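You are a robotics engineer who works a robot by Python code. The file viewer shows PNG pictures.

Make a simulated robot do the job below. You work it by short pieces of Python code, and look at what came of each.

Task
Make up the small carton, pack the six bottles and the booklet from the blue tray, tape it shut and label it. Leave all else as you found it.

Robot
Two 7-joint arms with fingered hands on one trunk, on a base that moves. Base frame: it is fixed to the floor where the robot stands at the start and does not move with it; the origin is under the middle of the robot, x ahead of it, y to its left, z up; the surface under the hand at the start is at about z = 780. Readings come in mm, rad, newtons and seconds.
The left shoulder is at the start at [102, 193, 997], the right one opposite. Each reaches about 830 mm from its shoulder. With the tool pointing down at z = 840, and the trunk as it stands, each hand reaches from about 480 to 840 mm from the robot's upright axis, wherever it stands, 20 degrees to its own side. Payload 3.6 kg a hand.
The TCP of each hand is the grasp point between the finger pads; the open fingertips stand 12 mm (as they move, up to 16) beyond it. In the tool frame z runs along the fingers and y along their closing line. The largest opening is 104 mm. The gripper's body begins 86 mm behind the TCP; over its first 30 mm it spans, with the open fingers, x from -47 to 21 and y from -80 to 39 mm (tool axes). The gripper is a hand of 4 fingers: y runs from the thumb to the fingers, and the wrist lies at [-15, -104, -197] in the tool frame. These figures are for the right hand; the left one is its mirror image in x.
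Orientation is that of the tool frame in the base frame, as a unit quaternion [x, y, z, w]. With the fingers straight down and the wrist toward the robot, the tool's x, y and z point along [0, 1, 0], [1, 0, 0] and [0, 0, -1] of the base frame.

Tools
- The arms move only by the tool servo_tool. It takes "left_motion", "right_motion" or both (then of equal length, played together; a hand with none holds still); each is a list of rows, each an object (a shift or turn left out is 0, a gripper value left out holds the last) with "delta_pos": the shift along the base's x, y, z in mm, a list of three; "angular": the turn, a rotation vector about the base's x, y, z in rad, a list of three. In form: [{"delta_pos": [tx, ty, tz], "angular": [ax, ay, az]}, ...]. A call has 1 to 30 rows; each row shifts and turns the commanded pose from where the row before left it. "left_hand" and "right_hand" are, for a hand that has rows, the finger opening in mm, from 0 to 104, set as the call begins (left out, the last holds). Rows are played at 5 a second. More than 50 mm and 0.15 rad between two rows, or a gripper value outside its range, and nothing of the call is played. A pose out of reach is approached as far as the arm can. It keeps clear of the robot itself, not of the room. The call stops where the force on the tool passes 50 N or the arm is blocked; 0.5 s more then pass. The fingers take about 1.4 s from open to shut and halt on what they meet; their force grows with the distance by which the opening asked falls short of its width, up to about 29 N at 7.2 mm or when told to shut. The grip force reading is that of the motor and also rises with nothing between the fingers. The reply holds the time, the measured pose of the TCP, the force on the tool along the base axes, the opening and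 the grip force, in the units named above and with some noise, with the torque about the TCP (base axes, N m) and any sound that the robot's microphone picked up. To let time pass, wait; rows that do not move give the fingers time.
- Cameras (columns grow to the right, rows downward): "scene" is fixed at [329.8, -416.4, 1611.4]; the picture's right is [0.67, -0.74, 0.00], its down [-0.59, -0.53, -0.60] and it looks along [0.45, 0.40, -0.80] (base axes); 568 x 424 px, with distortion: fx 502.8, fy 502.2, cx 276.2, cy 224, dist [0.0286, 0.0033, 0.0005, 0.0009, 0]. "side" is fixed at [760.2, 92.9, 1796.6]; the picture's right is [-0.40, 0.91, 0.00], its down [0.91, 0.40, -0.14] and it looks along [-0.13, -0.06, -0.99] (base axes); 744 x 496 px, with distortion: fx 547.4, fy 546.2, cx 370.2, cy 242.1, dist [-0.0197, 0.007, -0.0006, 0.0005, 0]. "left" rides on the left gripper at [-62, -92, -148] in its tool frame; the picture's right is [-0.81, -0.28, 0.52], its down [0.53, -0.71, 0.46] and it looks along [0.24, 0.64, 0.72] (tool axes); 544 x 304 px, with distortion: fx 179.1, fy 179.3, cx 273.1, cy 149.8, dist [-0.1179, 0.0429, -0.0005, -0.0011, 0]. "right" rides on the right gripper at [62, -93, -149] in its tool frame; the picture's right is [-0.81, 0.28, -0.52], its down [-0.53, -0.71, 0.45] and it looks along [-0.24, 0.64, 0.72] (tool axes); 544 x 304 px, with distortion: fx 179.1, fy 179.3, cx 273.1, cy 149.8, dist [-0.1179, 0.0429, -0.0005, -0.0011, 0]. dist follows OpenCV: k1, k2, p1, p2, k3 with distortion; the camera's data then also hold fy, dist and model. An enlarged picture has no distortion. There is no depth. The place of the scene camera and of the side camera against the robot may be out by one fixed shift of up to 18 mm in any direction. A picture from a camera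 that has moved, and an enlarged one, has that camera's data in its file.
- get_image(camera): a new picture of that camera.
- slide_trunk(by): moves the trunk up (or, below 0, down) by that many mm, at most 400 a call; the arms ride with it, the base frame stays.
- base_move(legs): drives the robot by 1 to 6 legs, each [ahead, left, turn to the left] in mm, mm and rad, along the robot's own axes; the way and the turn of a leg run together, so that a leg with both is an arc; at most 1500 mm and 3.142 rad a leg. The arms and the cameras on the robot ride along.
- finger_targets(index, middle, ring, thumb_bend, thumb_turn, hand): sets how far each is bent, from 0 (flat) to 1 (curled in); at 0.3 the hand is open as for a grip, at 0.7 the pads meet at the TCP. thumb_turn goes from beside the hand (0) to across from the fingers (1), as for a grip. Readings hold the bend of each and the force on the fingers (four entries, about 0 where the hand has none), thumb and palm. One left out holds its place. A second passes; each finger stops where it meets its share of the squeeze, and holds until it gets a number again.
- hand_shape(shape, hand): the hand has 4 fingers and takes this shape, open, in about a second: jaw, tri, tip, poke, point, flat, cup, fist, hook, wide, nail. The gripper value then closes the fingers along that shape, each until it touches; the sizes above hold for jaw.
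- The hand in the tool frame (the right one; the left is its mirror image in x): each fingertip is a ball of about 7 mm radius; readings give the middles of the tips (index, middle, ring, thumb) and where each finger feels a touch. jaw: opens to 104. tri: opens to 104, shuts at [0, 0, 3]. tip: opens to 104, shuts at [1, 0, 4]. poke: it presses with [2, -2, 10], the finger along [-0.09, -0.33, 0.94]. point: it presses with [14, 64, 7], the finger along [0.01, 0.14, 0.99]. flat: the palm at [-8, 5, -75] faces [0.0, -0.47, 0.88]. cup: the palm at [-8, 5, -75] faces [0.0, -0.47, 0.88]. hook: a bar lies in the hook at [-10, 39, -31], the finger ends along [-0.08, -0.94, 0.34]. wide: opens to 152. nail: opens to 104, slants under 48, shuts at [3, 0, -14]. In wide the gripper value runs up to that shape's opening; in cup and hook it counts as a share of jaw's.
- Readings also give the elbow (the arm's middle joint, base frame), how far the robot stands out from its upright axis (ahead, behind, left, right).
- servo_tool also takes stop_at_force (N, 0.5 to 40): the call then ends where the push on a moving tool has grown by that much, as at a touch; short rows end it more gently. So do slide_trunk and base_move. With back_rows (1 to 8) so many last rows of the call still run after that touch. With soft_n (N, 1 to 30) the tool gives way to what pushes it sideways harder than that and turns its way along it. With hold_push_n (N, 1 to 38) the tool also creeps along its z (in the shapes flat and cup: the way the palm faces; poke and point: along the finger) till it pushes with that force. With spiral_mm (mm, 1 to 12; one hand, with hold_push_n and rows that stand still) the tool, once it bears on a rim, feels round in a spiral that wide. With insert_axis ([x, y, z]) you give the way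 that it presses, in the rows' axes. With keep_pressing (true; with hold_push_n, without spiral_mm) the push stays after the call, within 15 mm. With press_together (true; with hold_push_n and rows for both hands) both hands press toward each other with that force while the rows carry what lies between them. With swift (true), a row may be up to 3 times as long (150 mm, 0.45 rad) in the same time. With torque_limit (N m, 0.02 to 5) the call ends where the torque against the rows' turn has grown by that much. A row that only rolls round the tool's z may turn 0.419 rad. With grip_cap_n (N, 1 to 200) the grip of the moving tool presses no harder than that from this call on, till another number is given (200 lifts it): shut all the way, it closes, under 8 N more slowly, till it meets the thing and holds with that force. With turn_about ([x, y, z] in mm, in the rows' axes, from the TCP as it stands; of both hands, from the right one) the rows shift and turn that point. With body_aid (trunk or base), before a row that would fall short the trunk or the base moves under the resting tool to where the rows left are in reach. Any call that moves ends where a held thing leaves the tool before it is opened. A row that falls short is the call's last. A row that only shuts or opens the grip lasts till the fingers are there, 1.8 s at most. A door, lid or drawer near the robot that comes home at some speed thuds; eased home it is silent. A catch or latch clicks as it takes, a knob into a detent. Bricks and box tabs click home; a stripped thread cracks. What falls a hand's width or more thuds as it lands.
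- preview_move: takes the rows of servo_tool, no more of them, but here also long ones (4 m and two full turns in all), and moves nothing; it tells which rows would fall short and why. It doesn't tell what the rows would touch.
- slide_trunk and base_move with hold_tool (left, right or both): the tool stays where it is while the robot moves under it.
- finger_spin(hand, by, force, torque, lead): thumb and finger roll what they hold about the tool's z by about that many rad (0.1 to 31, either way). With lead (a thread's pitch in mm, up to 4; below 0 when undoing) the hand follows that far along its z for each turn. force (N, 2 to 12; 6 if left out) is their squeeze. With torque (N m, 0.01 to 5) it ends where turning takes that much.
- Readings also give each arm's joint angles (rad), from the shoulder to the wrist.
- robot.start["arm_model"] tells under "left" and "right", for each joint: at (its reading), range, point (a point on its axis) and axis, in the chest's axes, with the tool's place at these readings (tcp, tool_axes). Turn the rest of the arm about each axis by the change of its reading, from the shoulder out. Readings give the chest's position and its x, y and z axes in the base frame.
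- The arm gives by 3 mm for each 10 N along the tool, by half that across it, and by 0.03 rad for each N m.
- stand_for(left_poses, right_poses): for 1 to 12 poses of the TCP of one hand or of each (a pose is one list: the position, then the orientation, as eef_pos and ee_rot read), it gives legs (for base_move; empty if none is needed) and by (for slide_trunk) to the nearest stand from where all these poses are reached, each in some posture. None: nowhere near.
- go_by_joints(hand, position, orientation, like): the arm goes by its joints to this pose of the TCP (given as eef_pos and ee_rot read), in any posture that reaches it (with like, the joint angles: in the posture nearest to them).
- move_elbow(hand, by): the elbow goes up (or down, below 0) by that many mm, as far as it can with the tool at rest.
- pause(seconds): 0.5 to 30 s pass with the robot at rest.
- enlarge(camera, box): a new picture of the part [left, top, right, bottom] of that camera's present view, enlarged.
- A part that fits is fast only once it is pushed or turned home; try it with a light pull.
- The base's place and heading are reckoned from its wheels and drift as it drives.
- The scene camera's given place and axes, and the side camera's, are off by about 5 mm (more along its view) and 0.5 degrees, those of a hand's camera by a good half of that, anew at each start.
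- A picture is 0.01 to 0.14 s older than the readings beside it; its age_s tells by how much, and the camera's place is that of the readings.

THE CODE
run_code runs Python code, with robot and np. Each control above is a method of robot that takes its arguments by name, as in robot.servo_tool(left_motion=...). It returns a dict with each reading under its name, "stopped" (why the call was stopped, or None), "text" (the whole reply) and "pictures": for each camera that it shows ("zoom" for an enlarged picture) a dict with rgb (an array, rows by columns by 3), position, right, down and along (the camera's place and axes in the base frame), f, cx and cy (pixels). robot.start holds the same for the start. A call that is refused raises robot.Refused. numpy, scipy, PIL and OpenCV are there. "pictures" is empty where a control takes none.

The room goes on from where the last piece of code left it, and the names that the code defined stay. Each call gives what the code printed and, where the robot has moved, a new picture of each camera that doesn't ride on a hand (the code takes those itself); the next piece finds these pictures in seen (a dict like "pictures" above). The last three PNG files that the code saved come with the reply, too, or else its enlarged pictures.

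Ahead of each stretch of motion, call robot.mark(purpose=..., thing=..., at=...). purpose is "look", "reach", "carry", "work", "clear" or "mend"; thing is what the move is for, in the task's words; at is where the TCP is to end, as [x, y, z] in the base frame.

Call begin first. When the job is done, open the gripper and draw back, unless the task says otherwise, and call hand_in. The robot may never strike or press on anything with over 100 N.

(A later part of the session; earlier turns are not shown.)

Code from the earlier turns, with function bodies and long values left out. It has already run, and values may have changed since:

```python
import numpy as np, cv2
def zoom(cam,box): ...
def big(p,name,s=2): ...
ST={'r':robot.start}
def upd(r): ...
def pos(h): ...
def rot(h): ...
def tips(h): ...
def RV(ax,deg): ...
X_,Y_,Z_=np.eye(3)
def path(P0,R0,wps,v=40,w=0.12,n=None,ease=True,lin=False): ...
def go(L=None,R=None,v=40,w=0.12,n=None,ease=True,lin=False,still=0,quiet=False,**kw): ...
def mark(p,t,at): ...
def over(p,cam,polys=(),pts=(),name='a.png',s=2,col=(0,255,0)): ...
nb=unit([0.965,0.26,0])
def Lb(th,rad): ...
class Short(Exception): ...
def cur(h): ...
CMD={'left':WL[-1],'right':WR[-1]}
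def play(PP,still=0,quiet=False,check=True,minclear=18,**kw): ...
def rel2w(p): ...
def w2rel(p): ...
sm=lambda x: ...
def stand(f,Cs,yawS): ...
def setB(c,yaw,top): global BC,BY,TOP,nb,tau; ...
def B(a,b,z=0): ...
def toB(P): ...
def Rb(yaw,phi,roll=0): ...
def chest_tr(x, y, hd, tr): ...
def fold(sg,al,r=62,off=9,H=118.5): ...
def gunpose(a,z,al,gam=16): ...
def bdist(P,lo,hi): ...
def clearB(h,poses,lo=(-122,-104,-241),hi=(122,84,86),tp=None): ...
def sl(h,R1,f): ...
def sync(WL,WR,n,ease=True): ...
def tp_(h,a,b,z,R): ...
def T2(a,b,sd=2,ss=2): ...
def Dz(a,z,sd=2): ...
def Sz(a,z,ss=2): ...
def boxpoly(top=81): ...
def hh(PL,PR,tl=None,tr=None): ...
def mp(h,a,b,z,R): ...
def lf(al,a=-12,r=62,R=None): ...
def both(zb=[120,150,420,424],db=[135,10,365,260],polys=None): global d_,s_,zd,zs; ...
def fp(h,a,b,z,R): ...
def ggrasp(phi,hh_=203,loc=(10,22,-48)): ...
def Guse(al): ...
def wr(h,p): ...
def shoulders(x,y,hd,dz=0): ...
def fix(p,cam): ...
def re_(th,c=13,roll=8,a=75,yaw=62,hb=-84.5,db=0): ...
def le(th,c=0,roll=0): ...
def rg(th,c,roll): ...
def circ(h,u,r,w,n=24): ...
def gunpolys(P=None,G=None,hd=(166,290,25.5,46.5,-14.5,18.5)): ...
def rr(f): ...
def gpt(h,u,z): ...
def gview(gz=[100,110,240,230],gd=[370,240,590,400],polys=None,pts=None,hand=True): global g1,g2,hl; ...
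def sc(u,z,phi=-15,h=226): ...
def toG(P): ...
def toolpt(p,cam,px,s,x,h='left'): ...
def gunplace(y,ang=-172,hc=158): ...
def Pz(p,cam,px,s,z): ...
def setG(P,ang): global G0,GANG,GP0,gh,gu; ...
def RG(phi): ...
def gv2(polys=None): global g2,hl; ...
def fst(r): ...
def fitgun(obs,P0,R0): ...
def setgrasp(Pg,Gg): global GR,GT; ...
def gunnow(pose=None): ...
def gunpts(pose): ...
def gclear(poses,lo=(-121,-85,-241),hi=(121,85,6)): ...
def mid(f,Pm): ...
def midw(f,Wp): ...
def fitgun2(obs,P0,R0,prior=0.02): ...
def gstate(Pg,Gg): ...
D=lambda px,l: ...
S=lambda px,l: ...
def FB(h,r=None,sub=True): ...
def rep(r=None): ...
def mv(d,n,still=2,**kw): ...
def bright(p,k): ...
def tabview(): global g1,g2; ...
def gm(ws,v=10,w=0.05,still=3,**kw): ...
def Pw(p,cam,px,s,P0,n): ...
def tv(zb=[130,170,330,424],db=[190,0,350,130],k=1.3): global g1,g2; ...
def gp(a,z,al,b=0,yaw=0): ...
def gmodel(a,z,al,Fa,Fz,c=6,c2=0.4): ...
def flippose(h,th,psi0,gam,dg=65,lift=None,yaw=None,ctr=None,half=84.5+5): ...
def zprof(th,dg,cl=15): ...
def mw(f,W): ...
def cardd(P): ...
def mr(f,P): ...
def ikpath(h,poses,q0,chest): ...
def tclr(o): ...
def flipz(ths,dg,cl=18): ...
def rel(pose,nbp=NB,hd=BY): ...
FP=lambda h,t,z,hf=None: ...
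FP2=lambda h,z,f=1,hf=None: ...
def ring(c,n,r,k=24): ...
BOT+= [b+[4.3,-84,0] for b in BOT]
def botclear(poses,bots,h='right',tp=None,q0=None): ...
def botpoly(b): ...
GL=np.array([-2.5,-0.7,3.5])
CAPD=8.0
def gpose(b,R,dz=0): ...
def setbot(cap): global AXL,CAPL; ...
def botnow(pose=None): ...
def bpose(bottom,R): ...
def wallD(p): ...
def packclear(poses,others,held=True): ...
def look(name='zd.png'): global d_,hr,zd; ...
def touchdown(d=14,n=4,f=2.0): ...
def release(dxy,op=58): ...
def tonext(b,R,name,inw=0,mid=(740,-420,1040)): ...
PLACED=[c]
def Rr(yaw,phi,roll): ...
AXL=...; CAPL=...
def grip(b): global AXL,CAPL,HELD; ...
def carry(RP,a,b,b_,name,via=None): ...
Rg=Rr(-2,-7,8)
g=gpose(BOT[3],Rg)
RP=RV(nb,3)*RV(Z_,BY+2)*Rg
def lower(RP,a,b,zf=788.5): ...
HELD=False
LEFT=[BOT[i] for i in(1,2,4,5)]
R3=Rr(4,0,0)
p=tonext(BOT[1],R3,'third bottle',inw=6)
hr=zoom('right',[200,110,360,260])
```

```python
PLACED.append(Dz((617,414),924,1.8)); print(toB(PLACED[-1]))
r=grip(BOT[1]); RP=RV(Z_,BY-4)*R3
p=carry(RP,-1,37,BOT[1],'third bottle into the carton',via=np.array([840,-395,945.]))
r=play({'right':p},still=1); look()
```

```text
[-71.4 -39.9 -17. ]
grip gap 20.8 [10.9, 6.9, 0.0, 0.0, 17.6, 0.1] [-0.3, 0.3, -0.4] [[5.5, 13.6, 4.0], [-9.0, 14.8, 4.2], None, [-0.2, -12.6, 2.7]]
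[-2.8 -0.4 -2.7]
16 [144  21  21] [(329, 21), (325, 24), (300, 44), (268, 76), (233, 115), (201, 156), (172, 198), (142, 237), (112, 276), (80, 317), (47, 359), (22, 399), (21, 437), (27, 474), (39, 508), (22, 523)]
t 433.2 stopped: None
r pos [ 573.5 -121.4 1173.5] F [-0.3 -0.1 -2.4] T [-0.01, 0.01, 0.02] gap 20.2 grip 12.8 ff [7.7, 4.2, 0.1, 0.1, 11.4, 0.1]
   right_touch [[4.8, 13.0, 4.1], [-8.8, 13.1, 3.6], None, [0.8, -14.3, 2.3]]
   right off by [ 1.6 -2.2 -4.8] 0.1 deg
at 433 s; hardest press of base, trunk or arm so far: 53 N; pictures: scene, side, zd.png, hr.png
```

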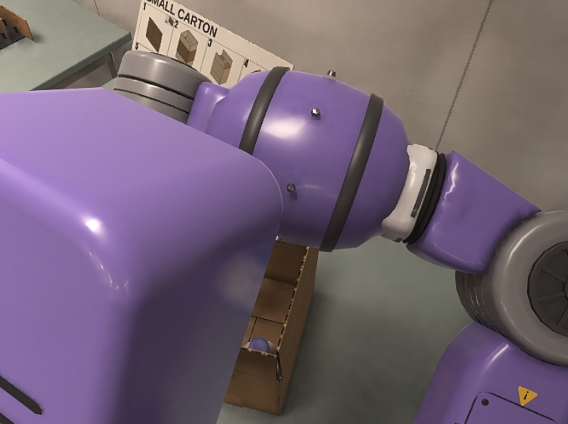

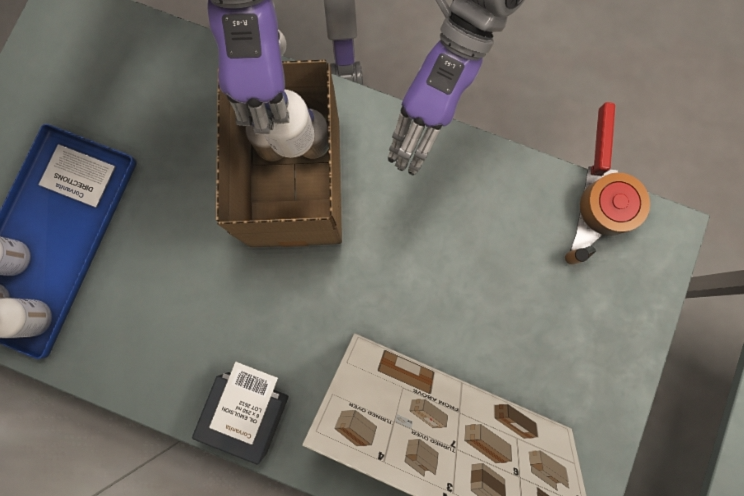

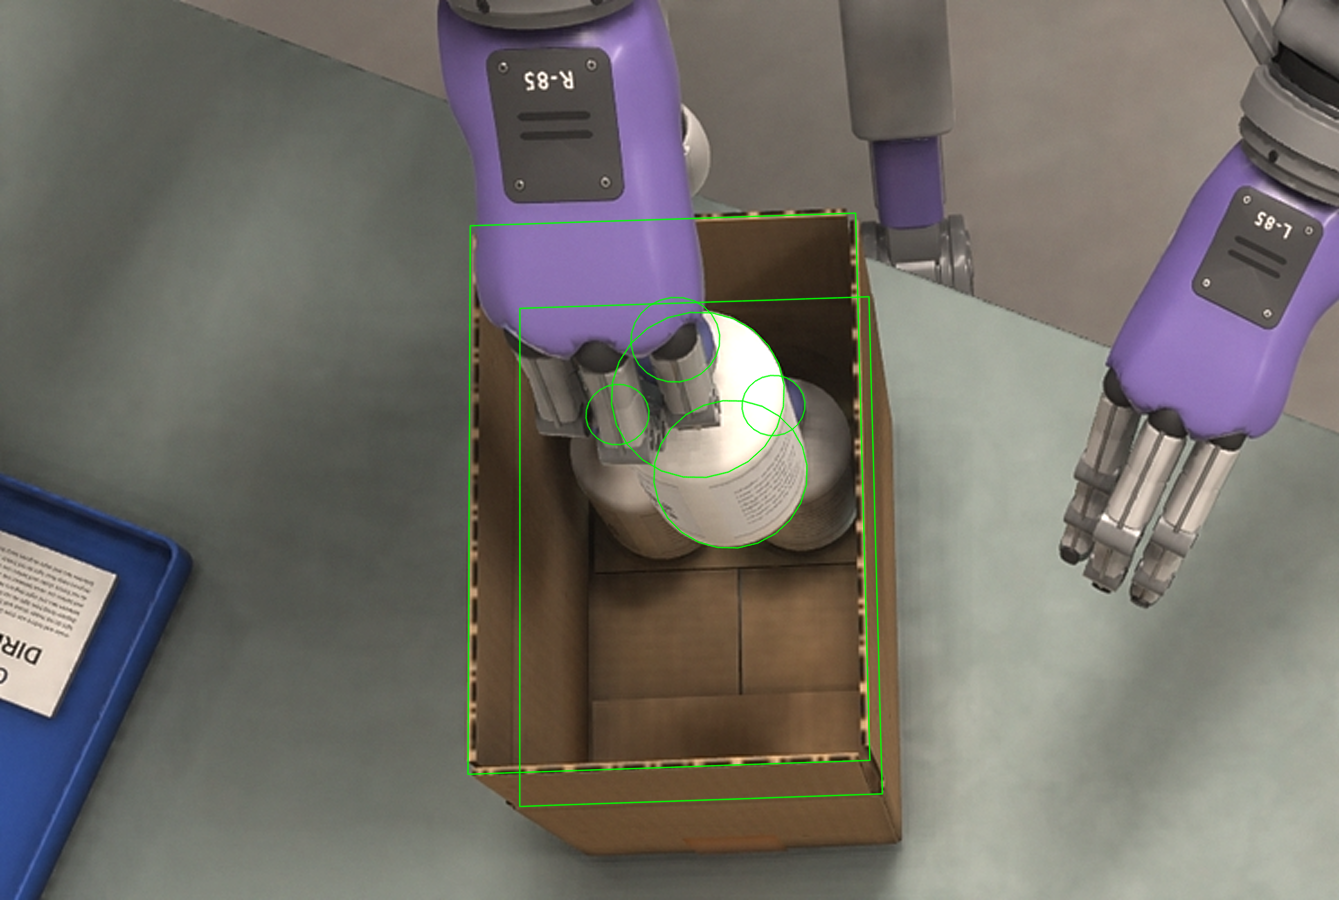

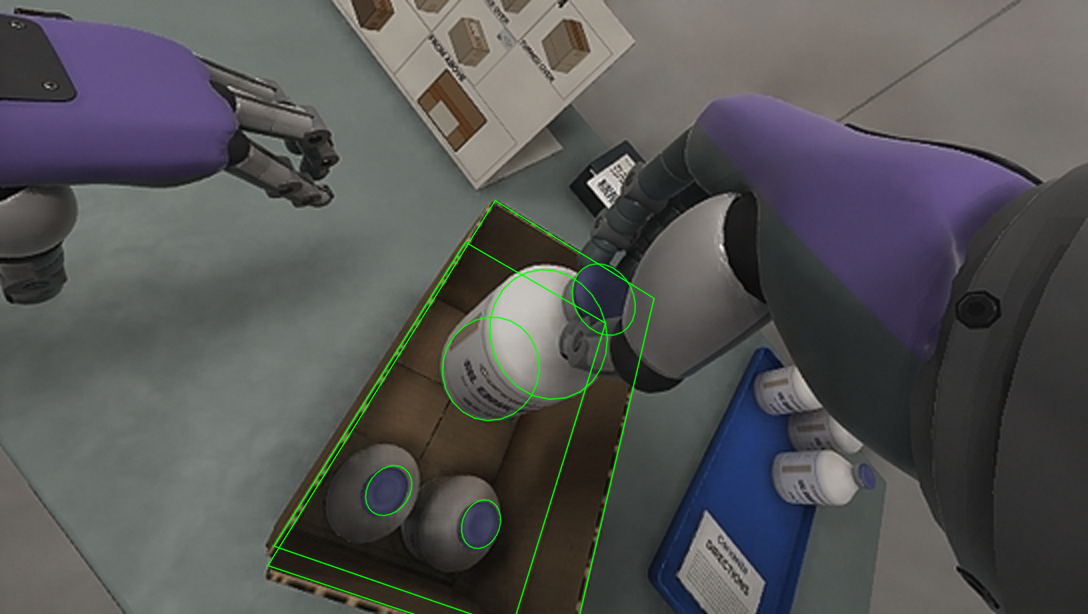

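```python
r=lower(RP,-1,37,zf=783.5)
r=release([0,0,0],op=52); HELD=False
LEFT=[BOT[i] for i in(2,4,5)]; R4=Rr(-4,0,8)
p=tonext(BOT[4],R4,'fourth bottle')
r=play({'right':p},still=1)
look(); hr=zoom('right',[200,110,360,260]); over(hr,'right',botpoly(BOT[4]),tips('right'),name='hr.png',s=2)
```

```text
[18 11 10]
None [0.4, -1.2, -2.7] [   0.4   37.1 -150.2]
stopped in row 4 (right hand): the force on the tool changed by as much as was asked; the commanded pose now lies on the row's line, as far along as the tool got [-0.1, 1.2, -1.4] bottom [   0.2   37.3 -157.7] z 783.3 None
released gap 46.9 [0.1, 0.0, 0.0, 0.1, 0.0, 0.0] [-0.8, -0.2, 0.9] None
19 [18, 21, 25, 47, 48, 37, 37, 64, 100, 138, 177, 196, 214, 235, 258, 280, 299, 303, 301] [453, 470, 488, 502, 472, 435, 399, 362, 325, 288, 253, 219, 187, 157, 126, 100, 60, 27, 14]
t 442.7 stopped: None
r pos [ 928.  -561.7  913.5] F [ 0.5 -0.1 -0.1] T [0.01, -0.03, -0.02] gap 50.0 grip 0.1 ff [0.1, 0.0, 0.0, 0.0, 0.0, 0.0]
at 443 s; hardest press of base, trunk or arm so far: 53 N; pictures: scene, side, zd.png, hr.png
```

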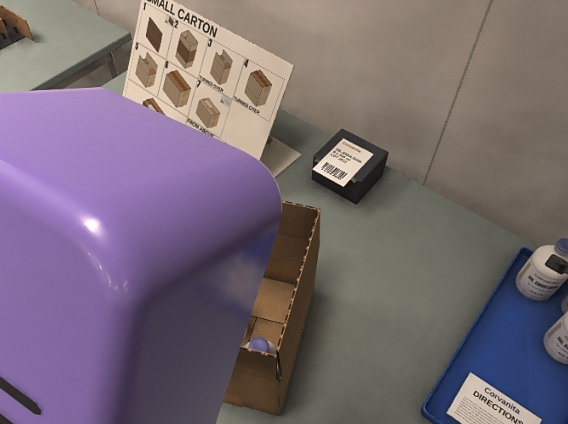

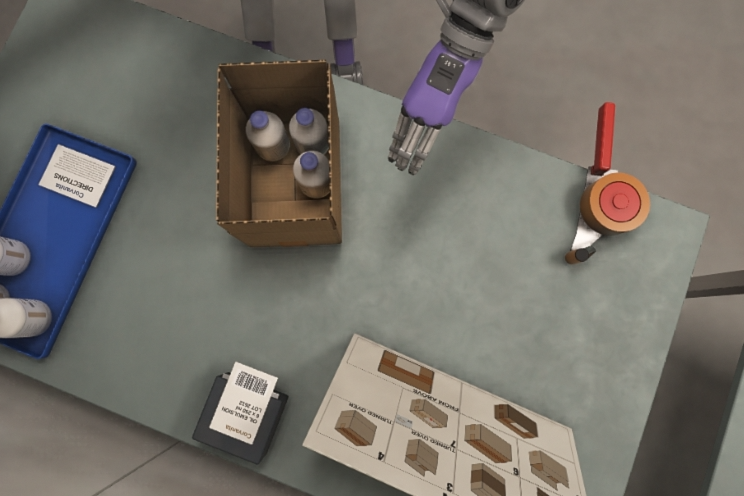

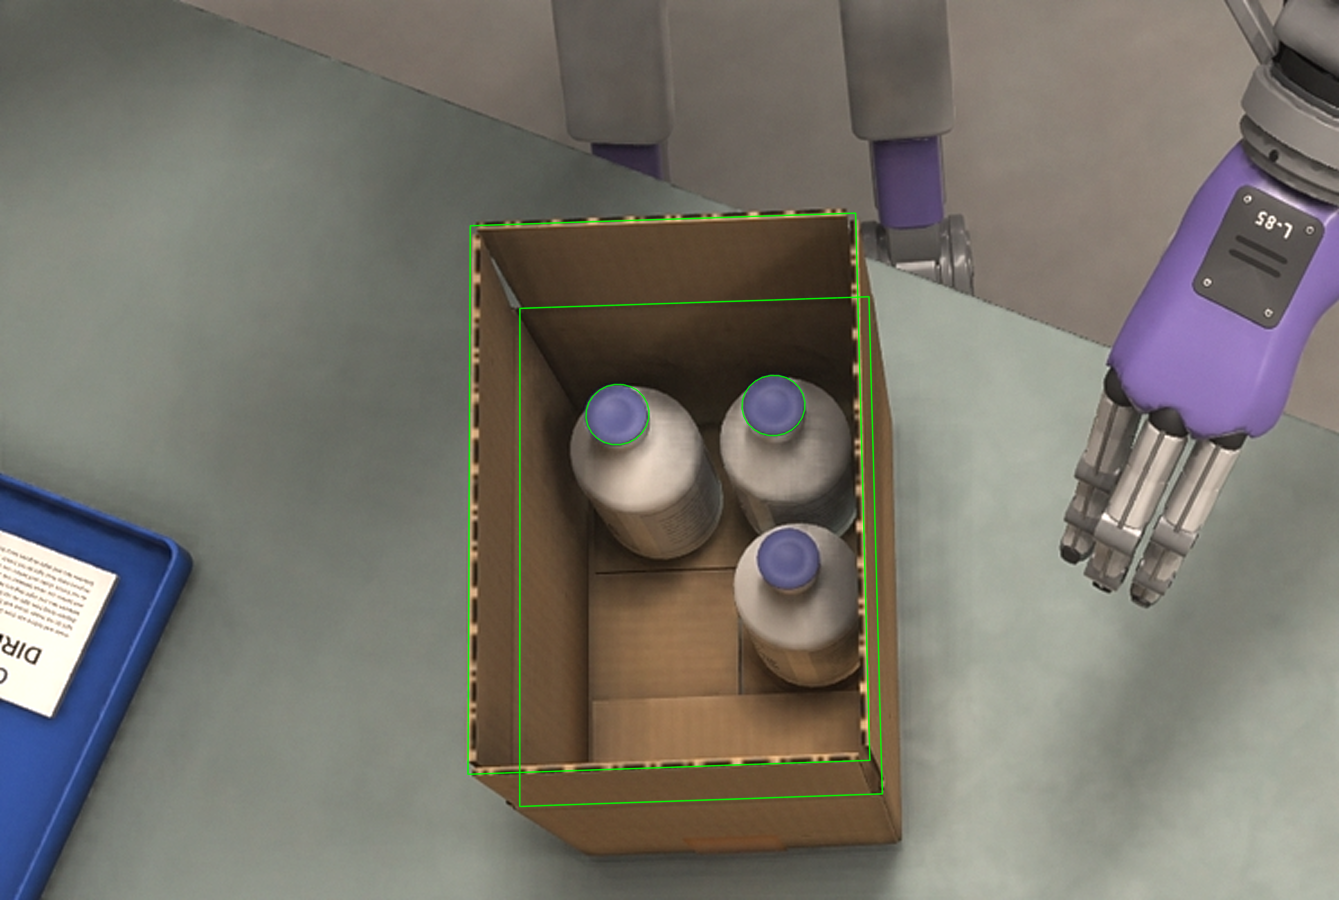

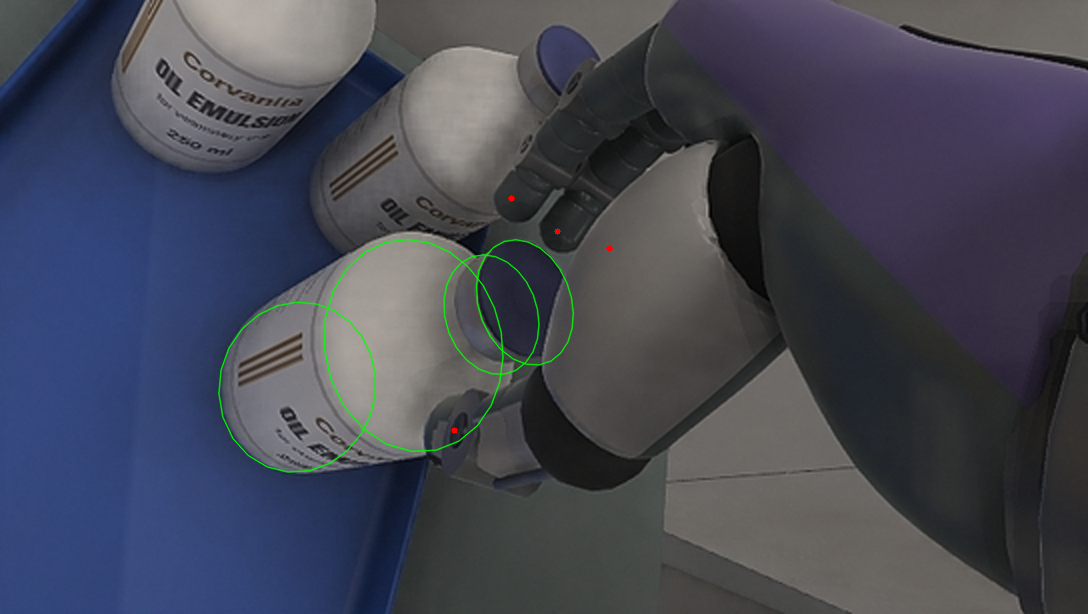

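```python
PLACED.append(Dz((788,558),921.5,1.8)); print(toB(PLACED[-1]))
def deliver(p,RP,a,b,zf):
    dn=path(*p[-1],[bpose(B(a*.92,b*.95,20),RP),bpose(B(a,b,zf-941+9),RP)],32,0.1); print(np.min(packclear(dn,PLACED),0))
    r=play({'right':p+dn},quiet=True); print(r['stopped'],r['right_contact_force'],toB(botnow()[2]).round(1))
    if r['stopped'] or np.linalg.norm(np.array(r['right_contact_force'])-[0,0,-2.6])>2.6: raise Short('force')
    d=toB(botnow()[2]); dxy=(a-d[0])*tau+(b-d[1])*nb; dz=d[2]+941-zf+5
    r=upd(robot.servo_tool(right_motion=[{'delta_pos':[*(dxy[:2]*(i==0)),-dz/4]} for i in range(4)],stop_at_force=2.2)); CMD.pop('right',None)
    print(r['stopped'],r['right_contact_force'],'bottom',toB(botnow()[2]).round(1),'z',round(botnow()[2][2],1),r.get('heard')); return r
r=grip(BOT[4]); RP=RV(Z_,BY+4)*R4
p=carry(RP,0,-38,BOT[4],'fourth bottle into the carton')
r=deliver(p,RP,0,-38,783.5)
if abs(botnow()[2][2]-783.5)>3.5: raise Short('height')
r=release([0,0,0],op=52); HELD=False
LEFT=[BOT[i] for i in(2,5)]; R5=Rr(3,7,0)
p=tonext(BOT[2],R5,'fifth bottle')
r=play({'right':p},still=1)
look(); hr=zoom('right',[200,110,360,260]); over(hr,'right',botpoly(BOT[2]),tips('right'),name='hr.png',s=2)
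```

```text
[  1.2  39.7 -19.5]
grip gap 23.6 [7.0, 3.0, 0.0, 0.1, 9.4, 0.0] [-0.3, 0.0, -0.3] [[4.4, 15.0, 3.9], [-7.9, 14.8, 2.7], None, [-1.2, -11.9, 2.7]]
[-3.6 -0.3 -6.4]
16 [139  18  21] [(405, 21), (401, 24), (380, 41), (351, 74), (319, 100), (285, 128), (251, 161), (216, 197), (180, 234), (142, 272), (104, 310), (66, 348), (31, 385), (21, 420), (18, 454), (22, 469)]
[ 7 10  9]
None [0.0, 0.3, -2.5] [  -1.6  -37.9 -147.4]
stopped in row 4 (right hand): the force on the tool changed by as much as was asked; the commanded pose now lies on the row's line, as far along as the tool got [-0.4, 0.3, -1.2] bottom [   1.7  -38.4 -157.1] z 783.9 None
released gap 48.6 [0.1, 0.1, 0.1, 0.1, 0.0, 0.1] [0.2, -0.4, 0.1] None
18 [6, 8, 5, 31, 31, 48, 78, 110, 142, 173, 184, 198, 215, 233, 253, 273, 278, 276] [456, 473, 491, 502, 470, 432, 394, 355, 316, 278, 240, 203, 168, 134, 103, 72, 46, 38]
t 456.3 stopped: None
r pos [1010.2 -471.7  913.7] F [-0.1  0.4  0. ] T [-0.03, 0.01, -0.01] gap 51.1 grip 0.1 ff [0.0, 0.0, 0.0, 0.0, 0.0, 0.0]
   right off by [ 2.7  1.4 -2.4] 0.2 deg
at 456 s; hardest press of base, trunk or arm so far: 53 N; pictures: scene, side, zd.png, hr.png
```

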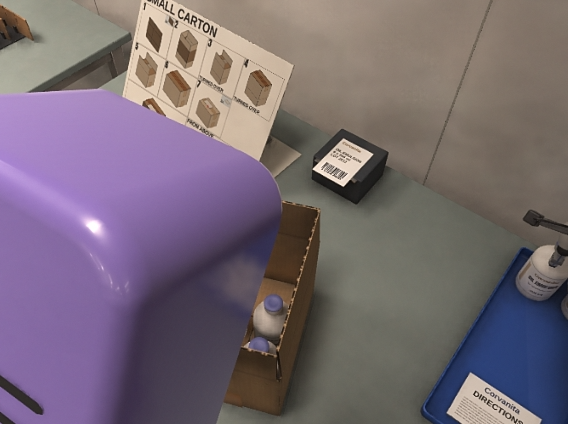

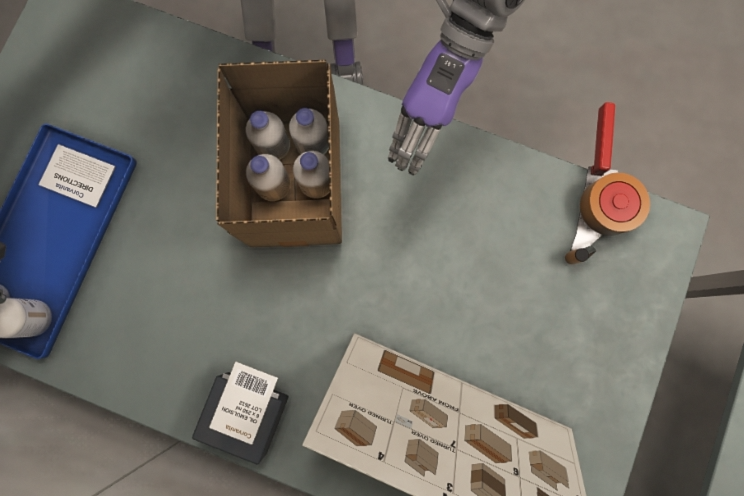

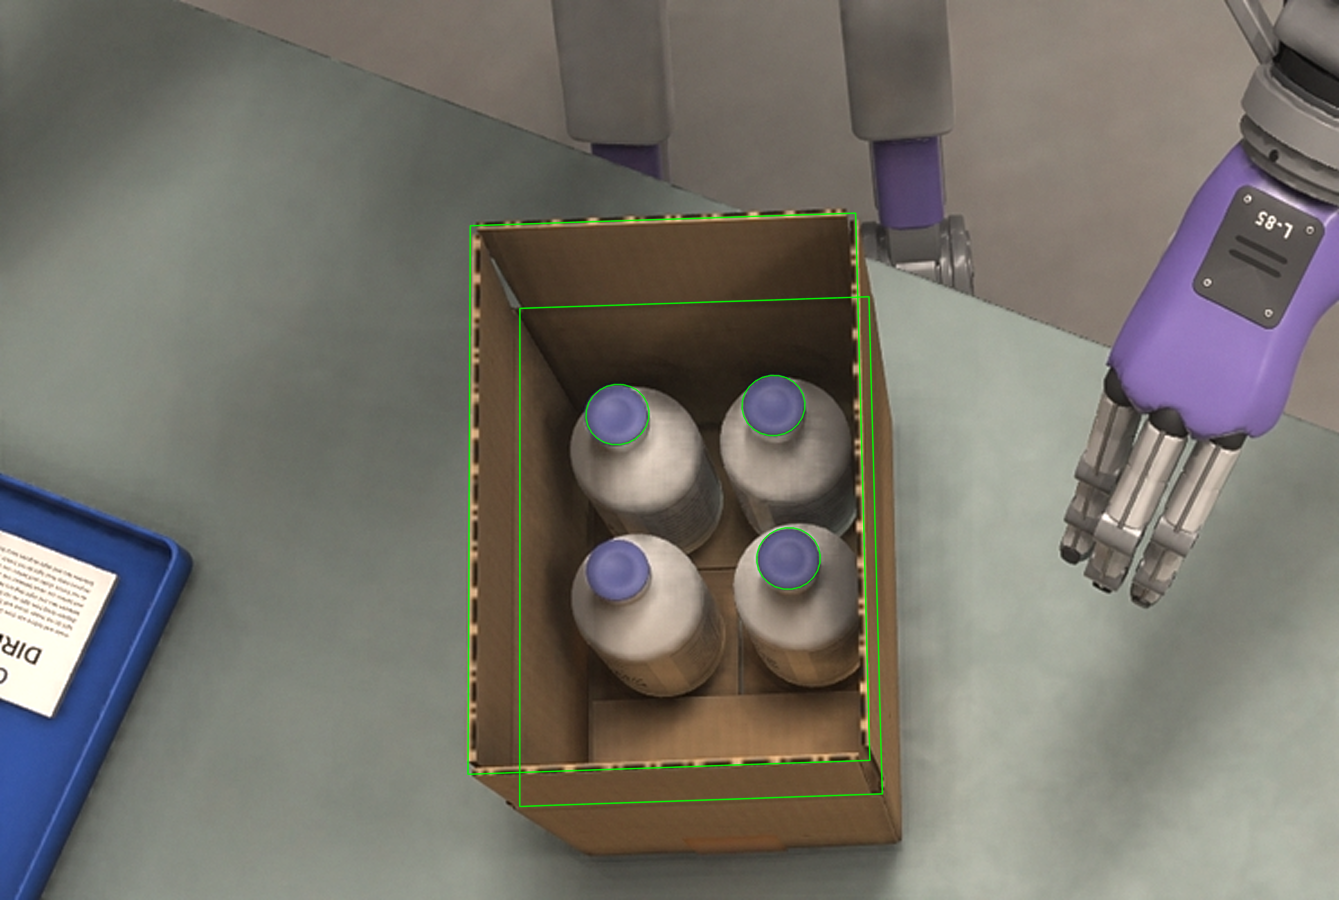

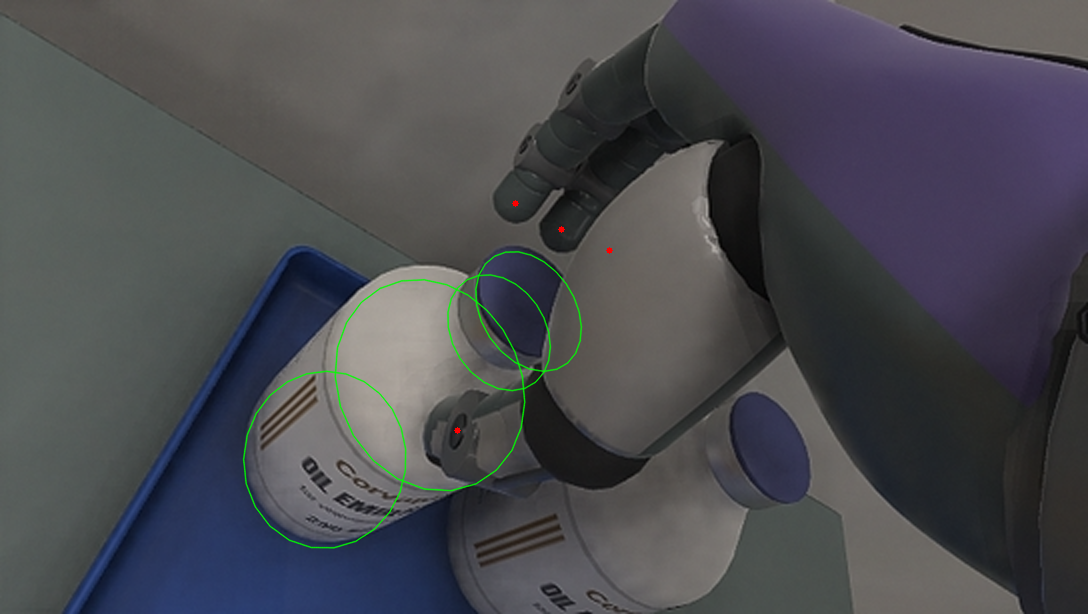

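```python
PLACED.append(Dz((617,570),921.5,1.8)); print(toB(PLACED[-1]))
def grip(b,R=None):
    global CAPL,AXL,HELD
    d=gpose(b,rot('right'))[0]-pos('right'); rows=[{'delta_pos':[0,0,0]}]
    if np.linalg.norm(d)>2: rows=[{'delta_pos':[float(x) for x in d]}]+rows
    r=upd(robot.servo_tool(right_motion=rows,right_hand=17)); print('corr',d.round(1),'grip gap',r['right_finger_gap'],r['right_finger forces'],r['right_contact_force'],r['right_touch'])
    CMD.pop('right',None); R=rot('right'); AXL=R.inv().apply(Z_); CAPL=R.inv().apply(b-pos('right')); CAPL[:2]=0.5*CAPL[:2]+0.5*(GL+CAPD*AXL)[:2]; HELD=True; print(CAPL.round(1))
    return r
BOT[2]=BOT[2]+[1.5,0,0.5]; LEFT=[BOT[2],BOT[5]]
r=grip(BOT[2]); RP=RV(Z_,BY-3)*R5
p=carry(RP,69,37,BOT[2],'fifth bottle into the carton',via=np.array([910,-385,945.]))
r=play({'right':p},still=1); look()
```

```text
[  4.3 -40.9 -19.5]
corr [-1.2 -1.4  2.9] grip gap 21.2 [1.5, 1.4, 0.0, 0.1, 1.8, 0.1] [0.7, -0.9, 0.6] [[3.5, 12.7, 4.0], [-9.9, 13.3, 4.1], None, [-0.8, -15.3, 3.8]]
[-2.9  1.  -3.5]
17 [143  21  21] [(377, 21), (373, 25), (346, 47), (312, 80), (276, 119), (240, 159), (206, 199), (174, 238), (143, 276), (112, 316), (80, 357), (47, 398), (21, 437), (21, 475), (28, 511), (33, 547), (23, 563)]
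t 461.0 stopped: None
r pos [ 626.7  -95.  1179.3] F [-0.3  0.5 -3. ] T [0.0, 0.01, -0.02] gap 21.2 grip 16.9 ff [7.2, 7.2, 0.0, 0.0, 12.9, 0.0]
   right_touch [[2.3, 13.3, 2.1], [-10.1, 13.6, 3.7], None, [-1.2, -13.6, 3.8]]
   right off by [-0.9 -2.6  1.9] 0.5 deg
at 461 s; hardest press of base, trunk or arm so far: 53 N; pictures: scene, side, zd.png, hr.png
```

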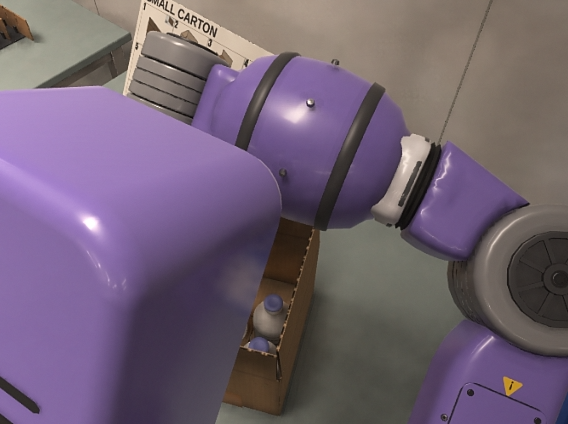

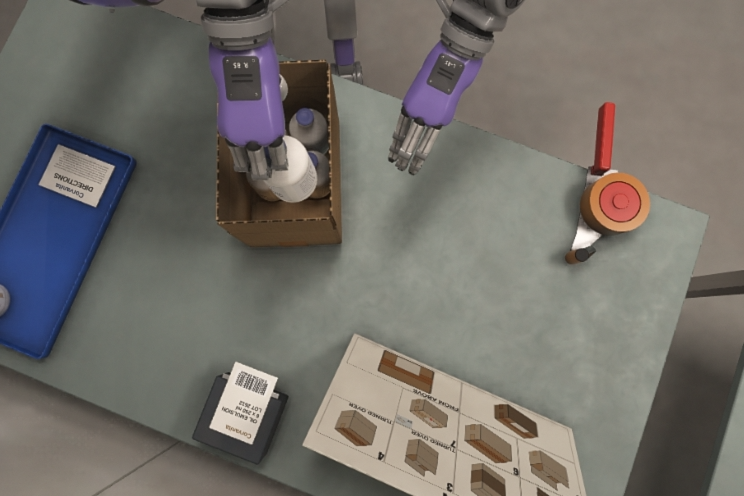

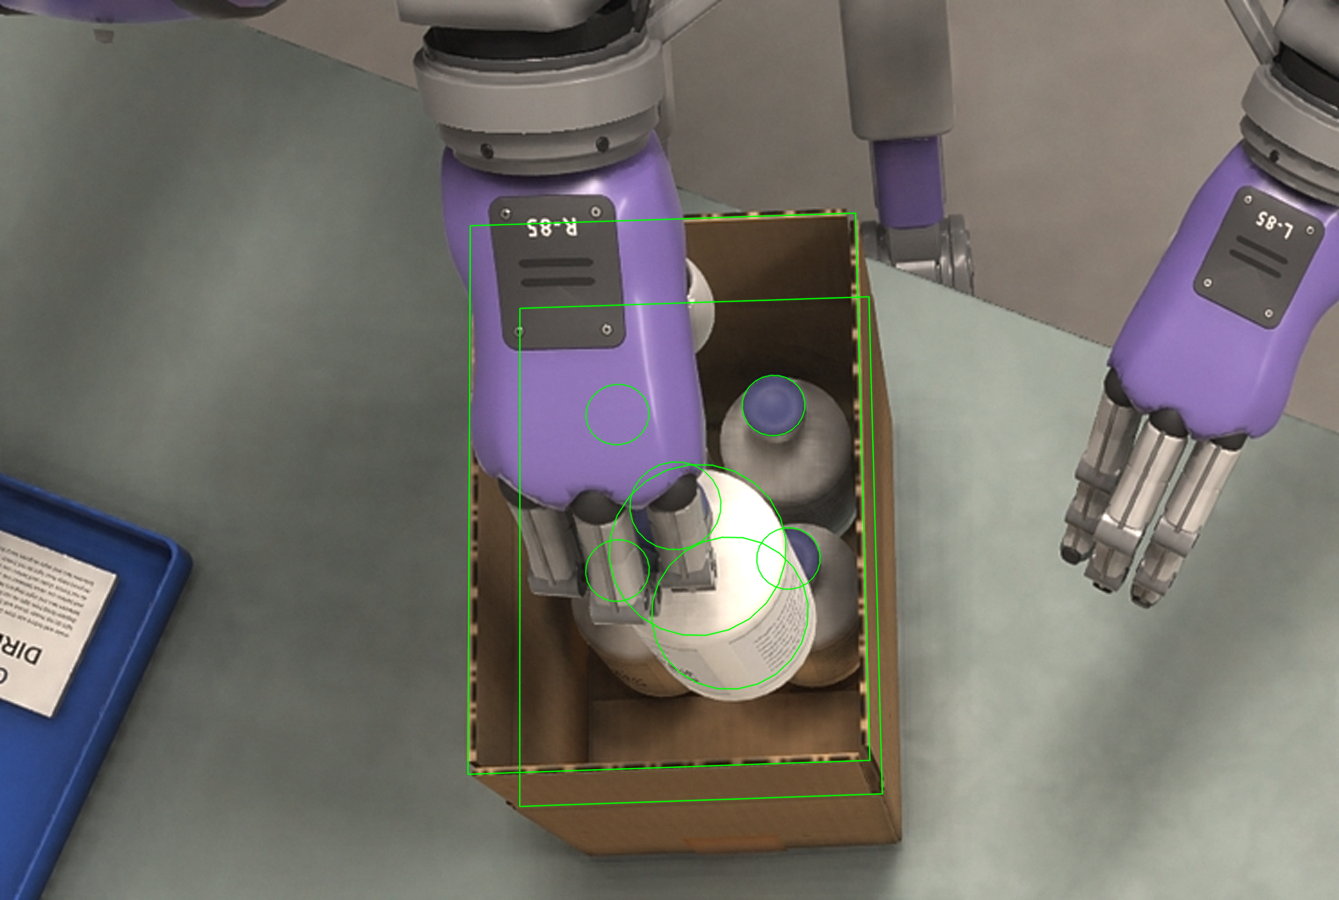

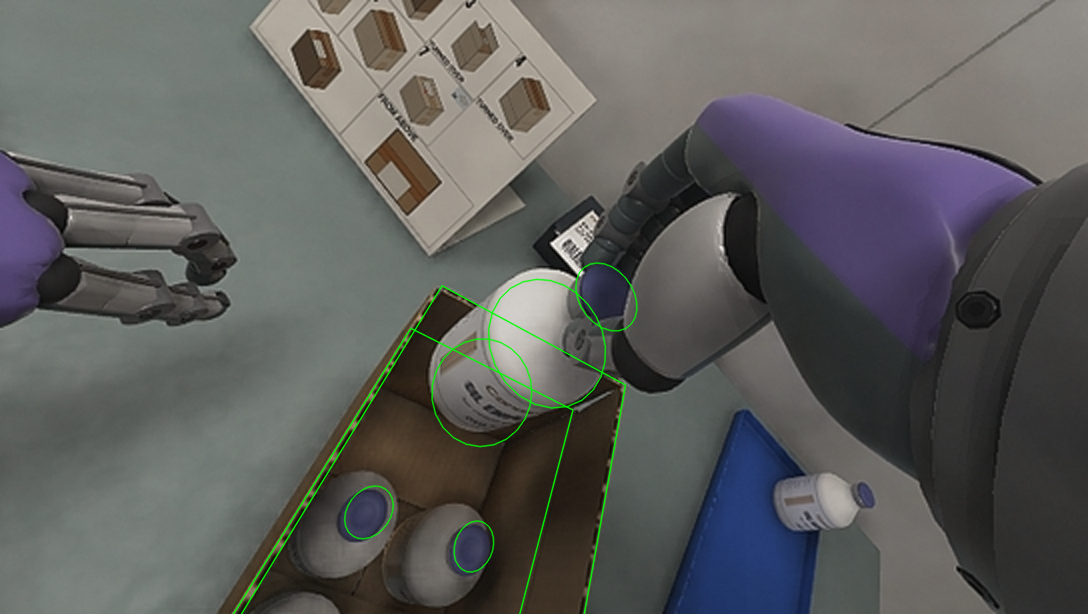

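```python
def lower(RP,a,b,zf=788.5,k=.92):
    CMD.pop('right',None)
    dn=path(*cur('right'),[bpose(B(a*k,b*.95,20),RP),bpose(B(a,b,zf-941+8),RP)],32,0.1); print(np.min(packclear(dn,PLACED),0))
    r=play({'right':dn},quiet=True); print(r['stopped'],r['right_contact_force'],toB(botnow()[2]).round(1))
    if r['stopped'] or np.linalg.norm(np.array(r['right_contact_force'])-[0,0,-2.6])>2.6: raise Short('force')
    return touchdown(botnow()[2][2]-zf+5,4,2.2)
r=lower(RP,69,35,zf=787.5,k=.98)
if abs(botnow()[2][2]-787.5)>4: raise Short('height')
r=release([0,0,0],op=48); HELD=False
BOT[5]=BOT[5]+[1.5,0,0.5]; LEFT=[BOT[5]]; R6=Rr(-5,7,8)
p=tonext(BOT[5],R6,'sixth bottle',inw=-3)
r=play({'right':p},still=1)
look(); hr=zoom('right',[200,110,360,260]); over(hr,'right',botpoly(BOT[5]),tips('right'),name='hr.png',s=2); print(gpose(BOT[5],R6)[0]-pos('right'))
```

```text
[ 9 13  5]
None [-1.3, -0.4, -2.8] [  69.2   37.3 -146.4]
stopped in row 3 (right hand): the force on the tool changed by as much as was asked; the commanded pose now lies on the row's line, as far along as the tool got [-0.2, 0.9, -2.2] bottom [  68.7   38.5 -149.1] z 791.9 None
Traceback (most recent call last):
  File "code196", line 9, in <module>
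    if abs(botnow()[2][2]-787.5)>4: raise Short('height')
                                    ^^^^^^^^^^^^^^^^^^^^^
Short: height
at 464 s; hardest press of base, trunk or arm so far: 53 N; pictures: scene, side
```

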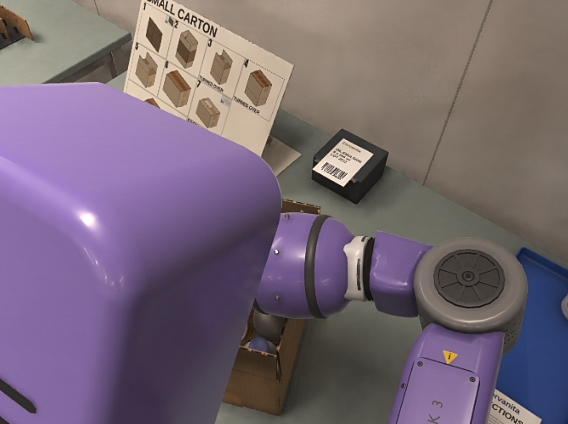

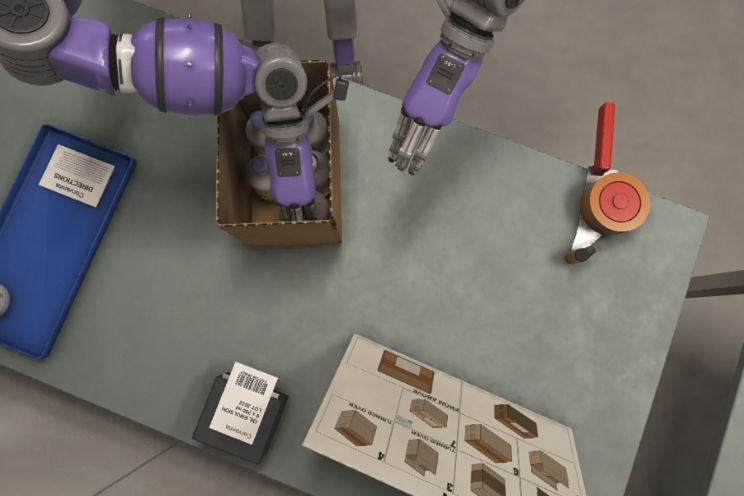

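```python
print(ST['r']['right_finger forces'],ST['r']['right_touch'],ST['r']['right_wrist_torque'])
zd=zoom('side',[210,120,360,260]); d_=fix(zd,'side'); zd2=dict(zd); zd2['rgb']=np.clip(zd['rgb']*1.8,0,255)
c,a,b=botnow(); over(zd2,'side',boxpoly(84)+[ring(c,a,15),ring(b+88*a,a,31.5)],name='zd.png',s=1.8)
hr=zoom('right',[130,40,370,280]); big(bright(hr,2),'hr.png',2)
```

```text
[6.9, 8.3, 0.1, 0.0, 13.6, 0.0] [[4.5, 12.1, 3.0], [-9.7, 13.9, 3.6], None, [-0.7, -12.7, 2.5]] [0.02, -0.02, -0.03]
at 464 s; hardest press of base, trunk or arm so far: 53 N; pictures: zd.png, hr.png
```

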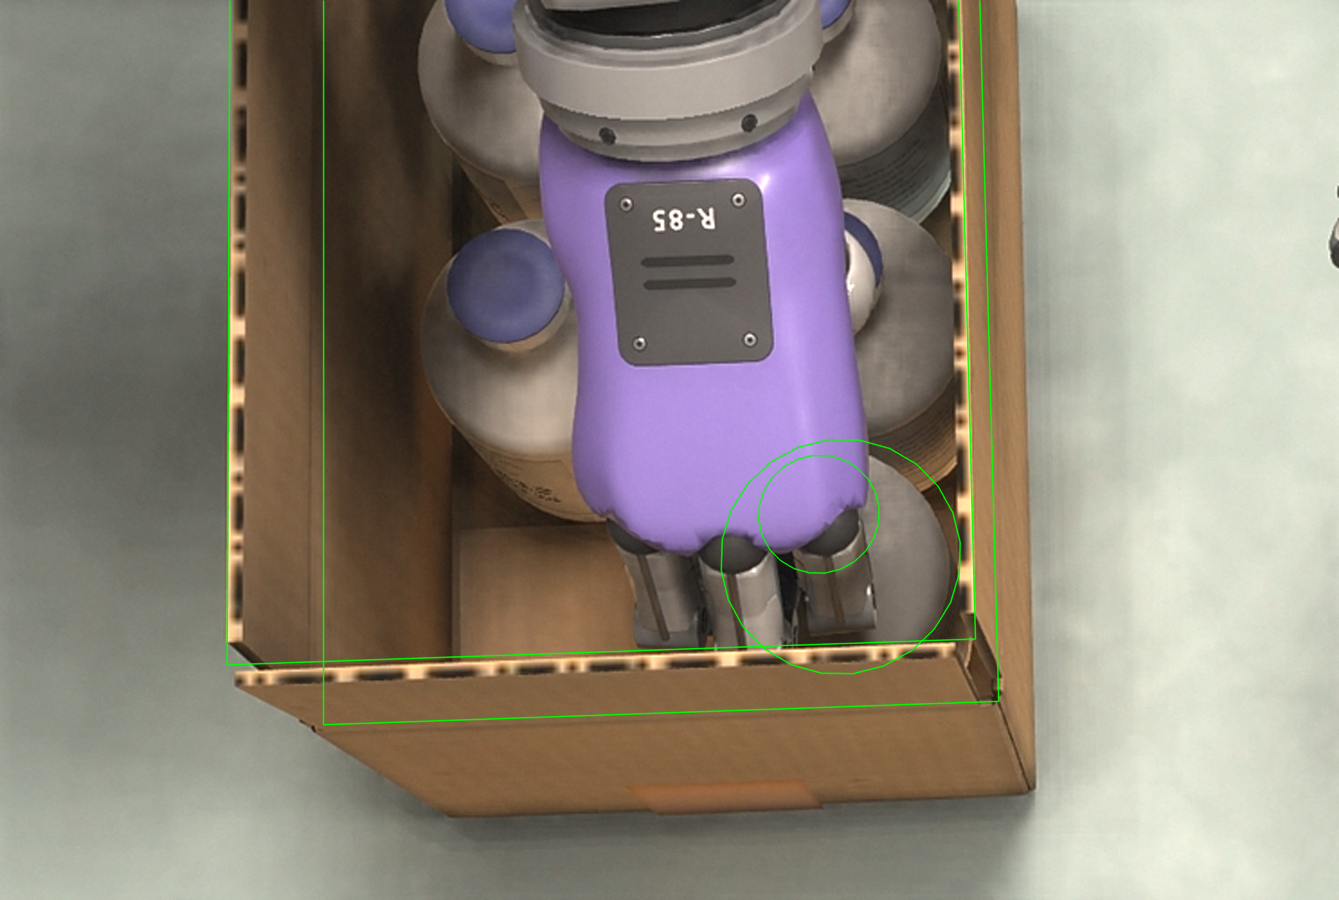

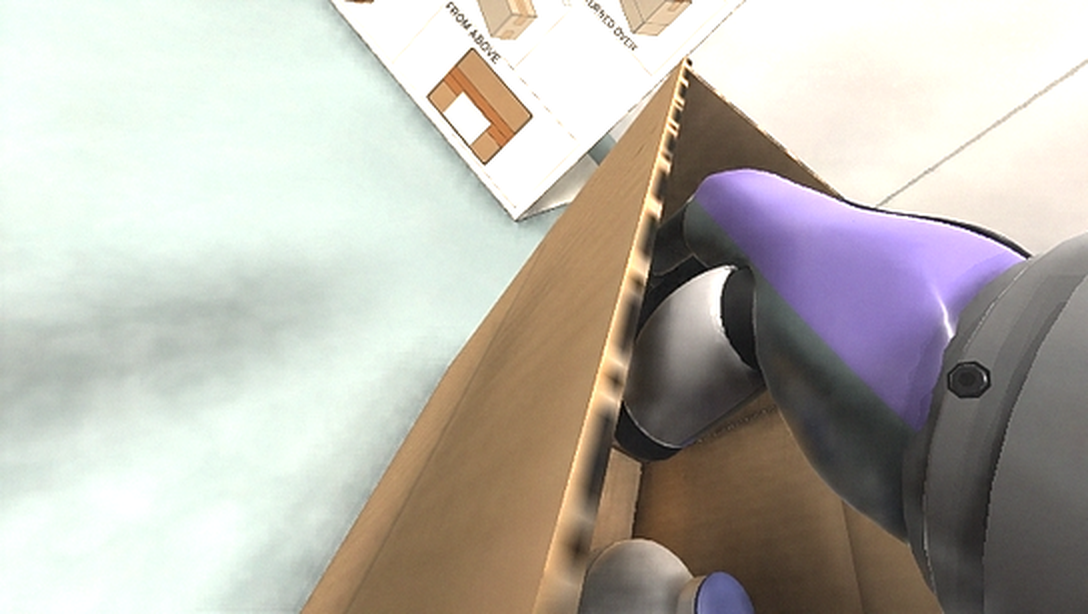

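```python
r=upd(robot.servo_tool(right_motion=[{'delta_pos':list(-1.5*tau+[0,0,-2.5])},{'delta_pos':list(-.5*tau+[0,0,-2])},{'delta_pos':[0,0,0]},{'delta_pos':[0,0,0]}]))
print(FB('right'),toB(botnow()[2]).round(1),botnow()[2][2],r['right_finger forces'])
```

```text
[ 0.3 -0.1 -2.5] [  67.3   36.4 -152.8] 788.2123790557923 [7.1, 7.6, 0.1, 0.0, 12.8, 0.0]
at 465 s; hardest press of base, trunk or arm so far: 53 N; pictures: scene, side
```

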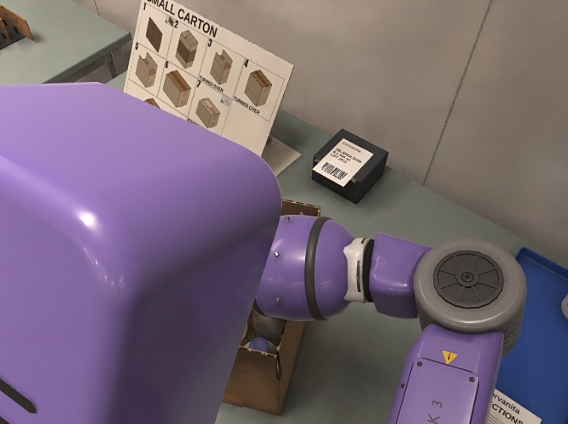

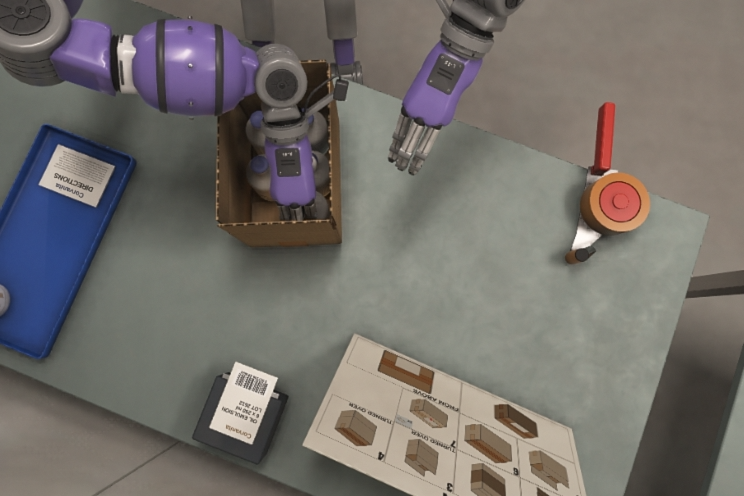

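```python
def release(dxy,op=58,dz=-2.):
    mark('clear','let go of the bottle',pos('right')+[0,0,130])
    d=np.array(dxy,float)
    r=upd(robot.servo_tool(right_motion=[{'delta_pos':[0,0,dz]},{'delta_pos':list(d*.5)},{'delta_pos':list(d*.5)},{'delta_pos':[0,0,0]}],right_hand=op))
    print('released gap',r['right_finger_gap'],r['right_finger forces'],r['right_contact_force'],r.get('heard')); CMD.pop('right',None); return r
r=release(-3.5*tau,op=48,dz=-3.5); HELD=False
if max(r['right_finger forces'])>3: raise Short('touch')
BOT[5]=BOT[5]+[1.5,0,0.5]; LEFT=[BOT[5]]; R6=Rr(-5,11,8)
p=tonext(BOT[5],R6,'sixth bottle',inw=-3)
r=play({'right':p},still=1)
look(); hr=zoom('right',[200,110,360,260]); over(hr,'right',botpoly(BOT[5]),tips('right'),name='hr.png',s=2); print(gpose(BOT[5],R6)[0]-pos('right'))
```

```text
released gap 47.9 [0.1, 5.9, 0.1, 0.1, 0.0, 0.0] [-3.8, -2.4, -1.8] None
Traceback (most recent call last):
  File "code199", line 8, in <module>
    if max(r['right_finger forces'])>3: raise Short('touch')
                                        ^^^^^^^^^^^^^^^^^^^^
Short: touch
at 467 s; hardest press of base, trunk or arm so far: 53 N; pictures: scene, side
```

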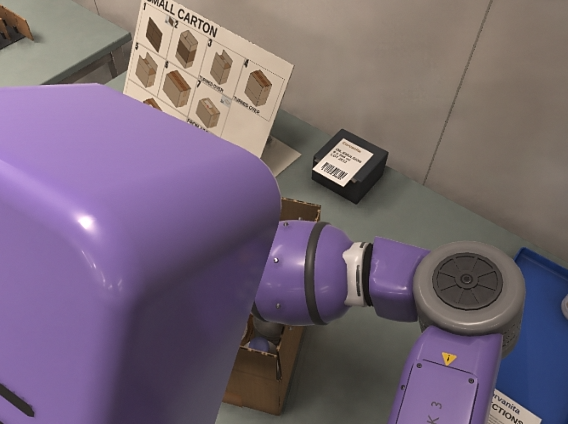

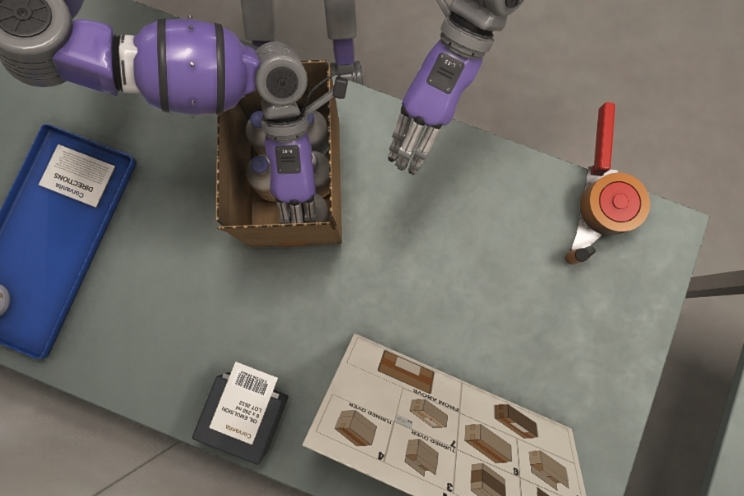

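```python
print(ST['r']['right_touch'])
def tonext2(b,R,name):
    P0,R0=cur('right'); g=gpose(b,R)
    W=[(P0+[0,0,16]-3*tau,R0),(P0+[0,0,60]-12*tau,R0),(np.array([*(P0-14*tau-6*nb)[:2],1062.]),R0),(B(toB(P0)[0]*.5+30,-135,132),sl('right',R,.35)),(g[0]*[1,1,0]+[-22,18,985],sl('right',R,.9)),gpose(b,R,22),g]
    p=path(P0,R0,W[:1],16,0.1)+path(*W[0],W[1:],44,0.11)
    print(len(p),[c[0] for c in packclear(p,[],False)]); mark('reach',name,g[0]); return p
BOT[5]=np.array([1013.2,-559.6,921.]); LEFT=[BOT[5]]; R6=Rr(-5,11,8)
p=tonext2(BOT[5],R6,'sixth bottle')
r=play({'right':p},still=1)
look(); hr=zoom('right',[200,110,360,260]); over(hr,'right',botpoly(BOT[5]),tips('right'),name='hr.png',s=2); print(gpose(BOT[5],R6)[0]-pos('right'))
```

```text
[None, [-10.7, 62.3, -33.2], None, None]
22 [18, 20, 22, 27, 31, 49, 44, 33, 39, 69, 106, 143, 169, 184, 202, 224, 247, 272, 296, 316, 322, 321]
t 471.5 stopped: None
r pos [1014.  -556.4  921.1] F [-0.4 -1.4  0.1] T [0.03, -0.04, 0.0] gap 49.4 grip 0.3 ff [0.0, 0.0, 0.1, 0.1, 0.0, 0.0]
   right off by [0.5 0.2 4.9] 0.4 deg
[-0.5 -0.2 -4.9]
at 472 s; hardest press of base, trunk or arm so far: 53 N; pictures: scene, side, zd.png, hr.png
```

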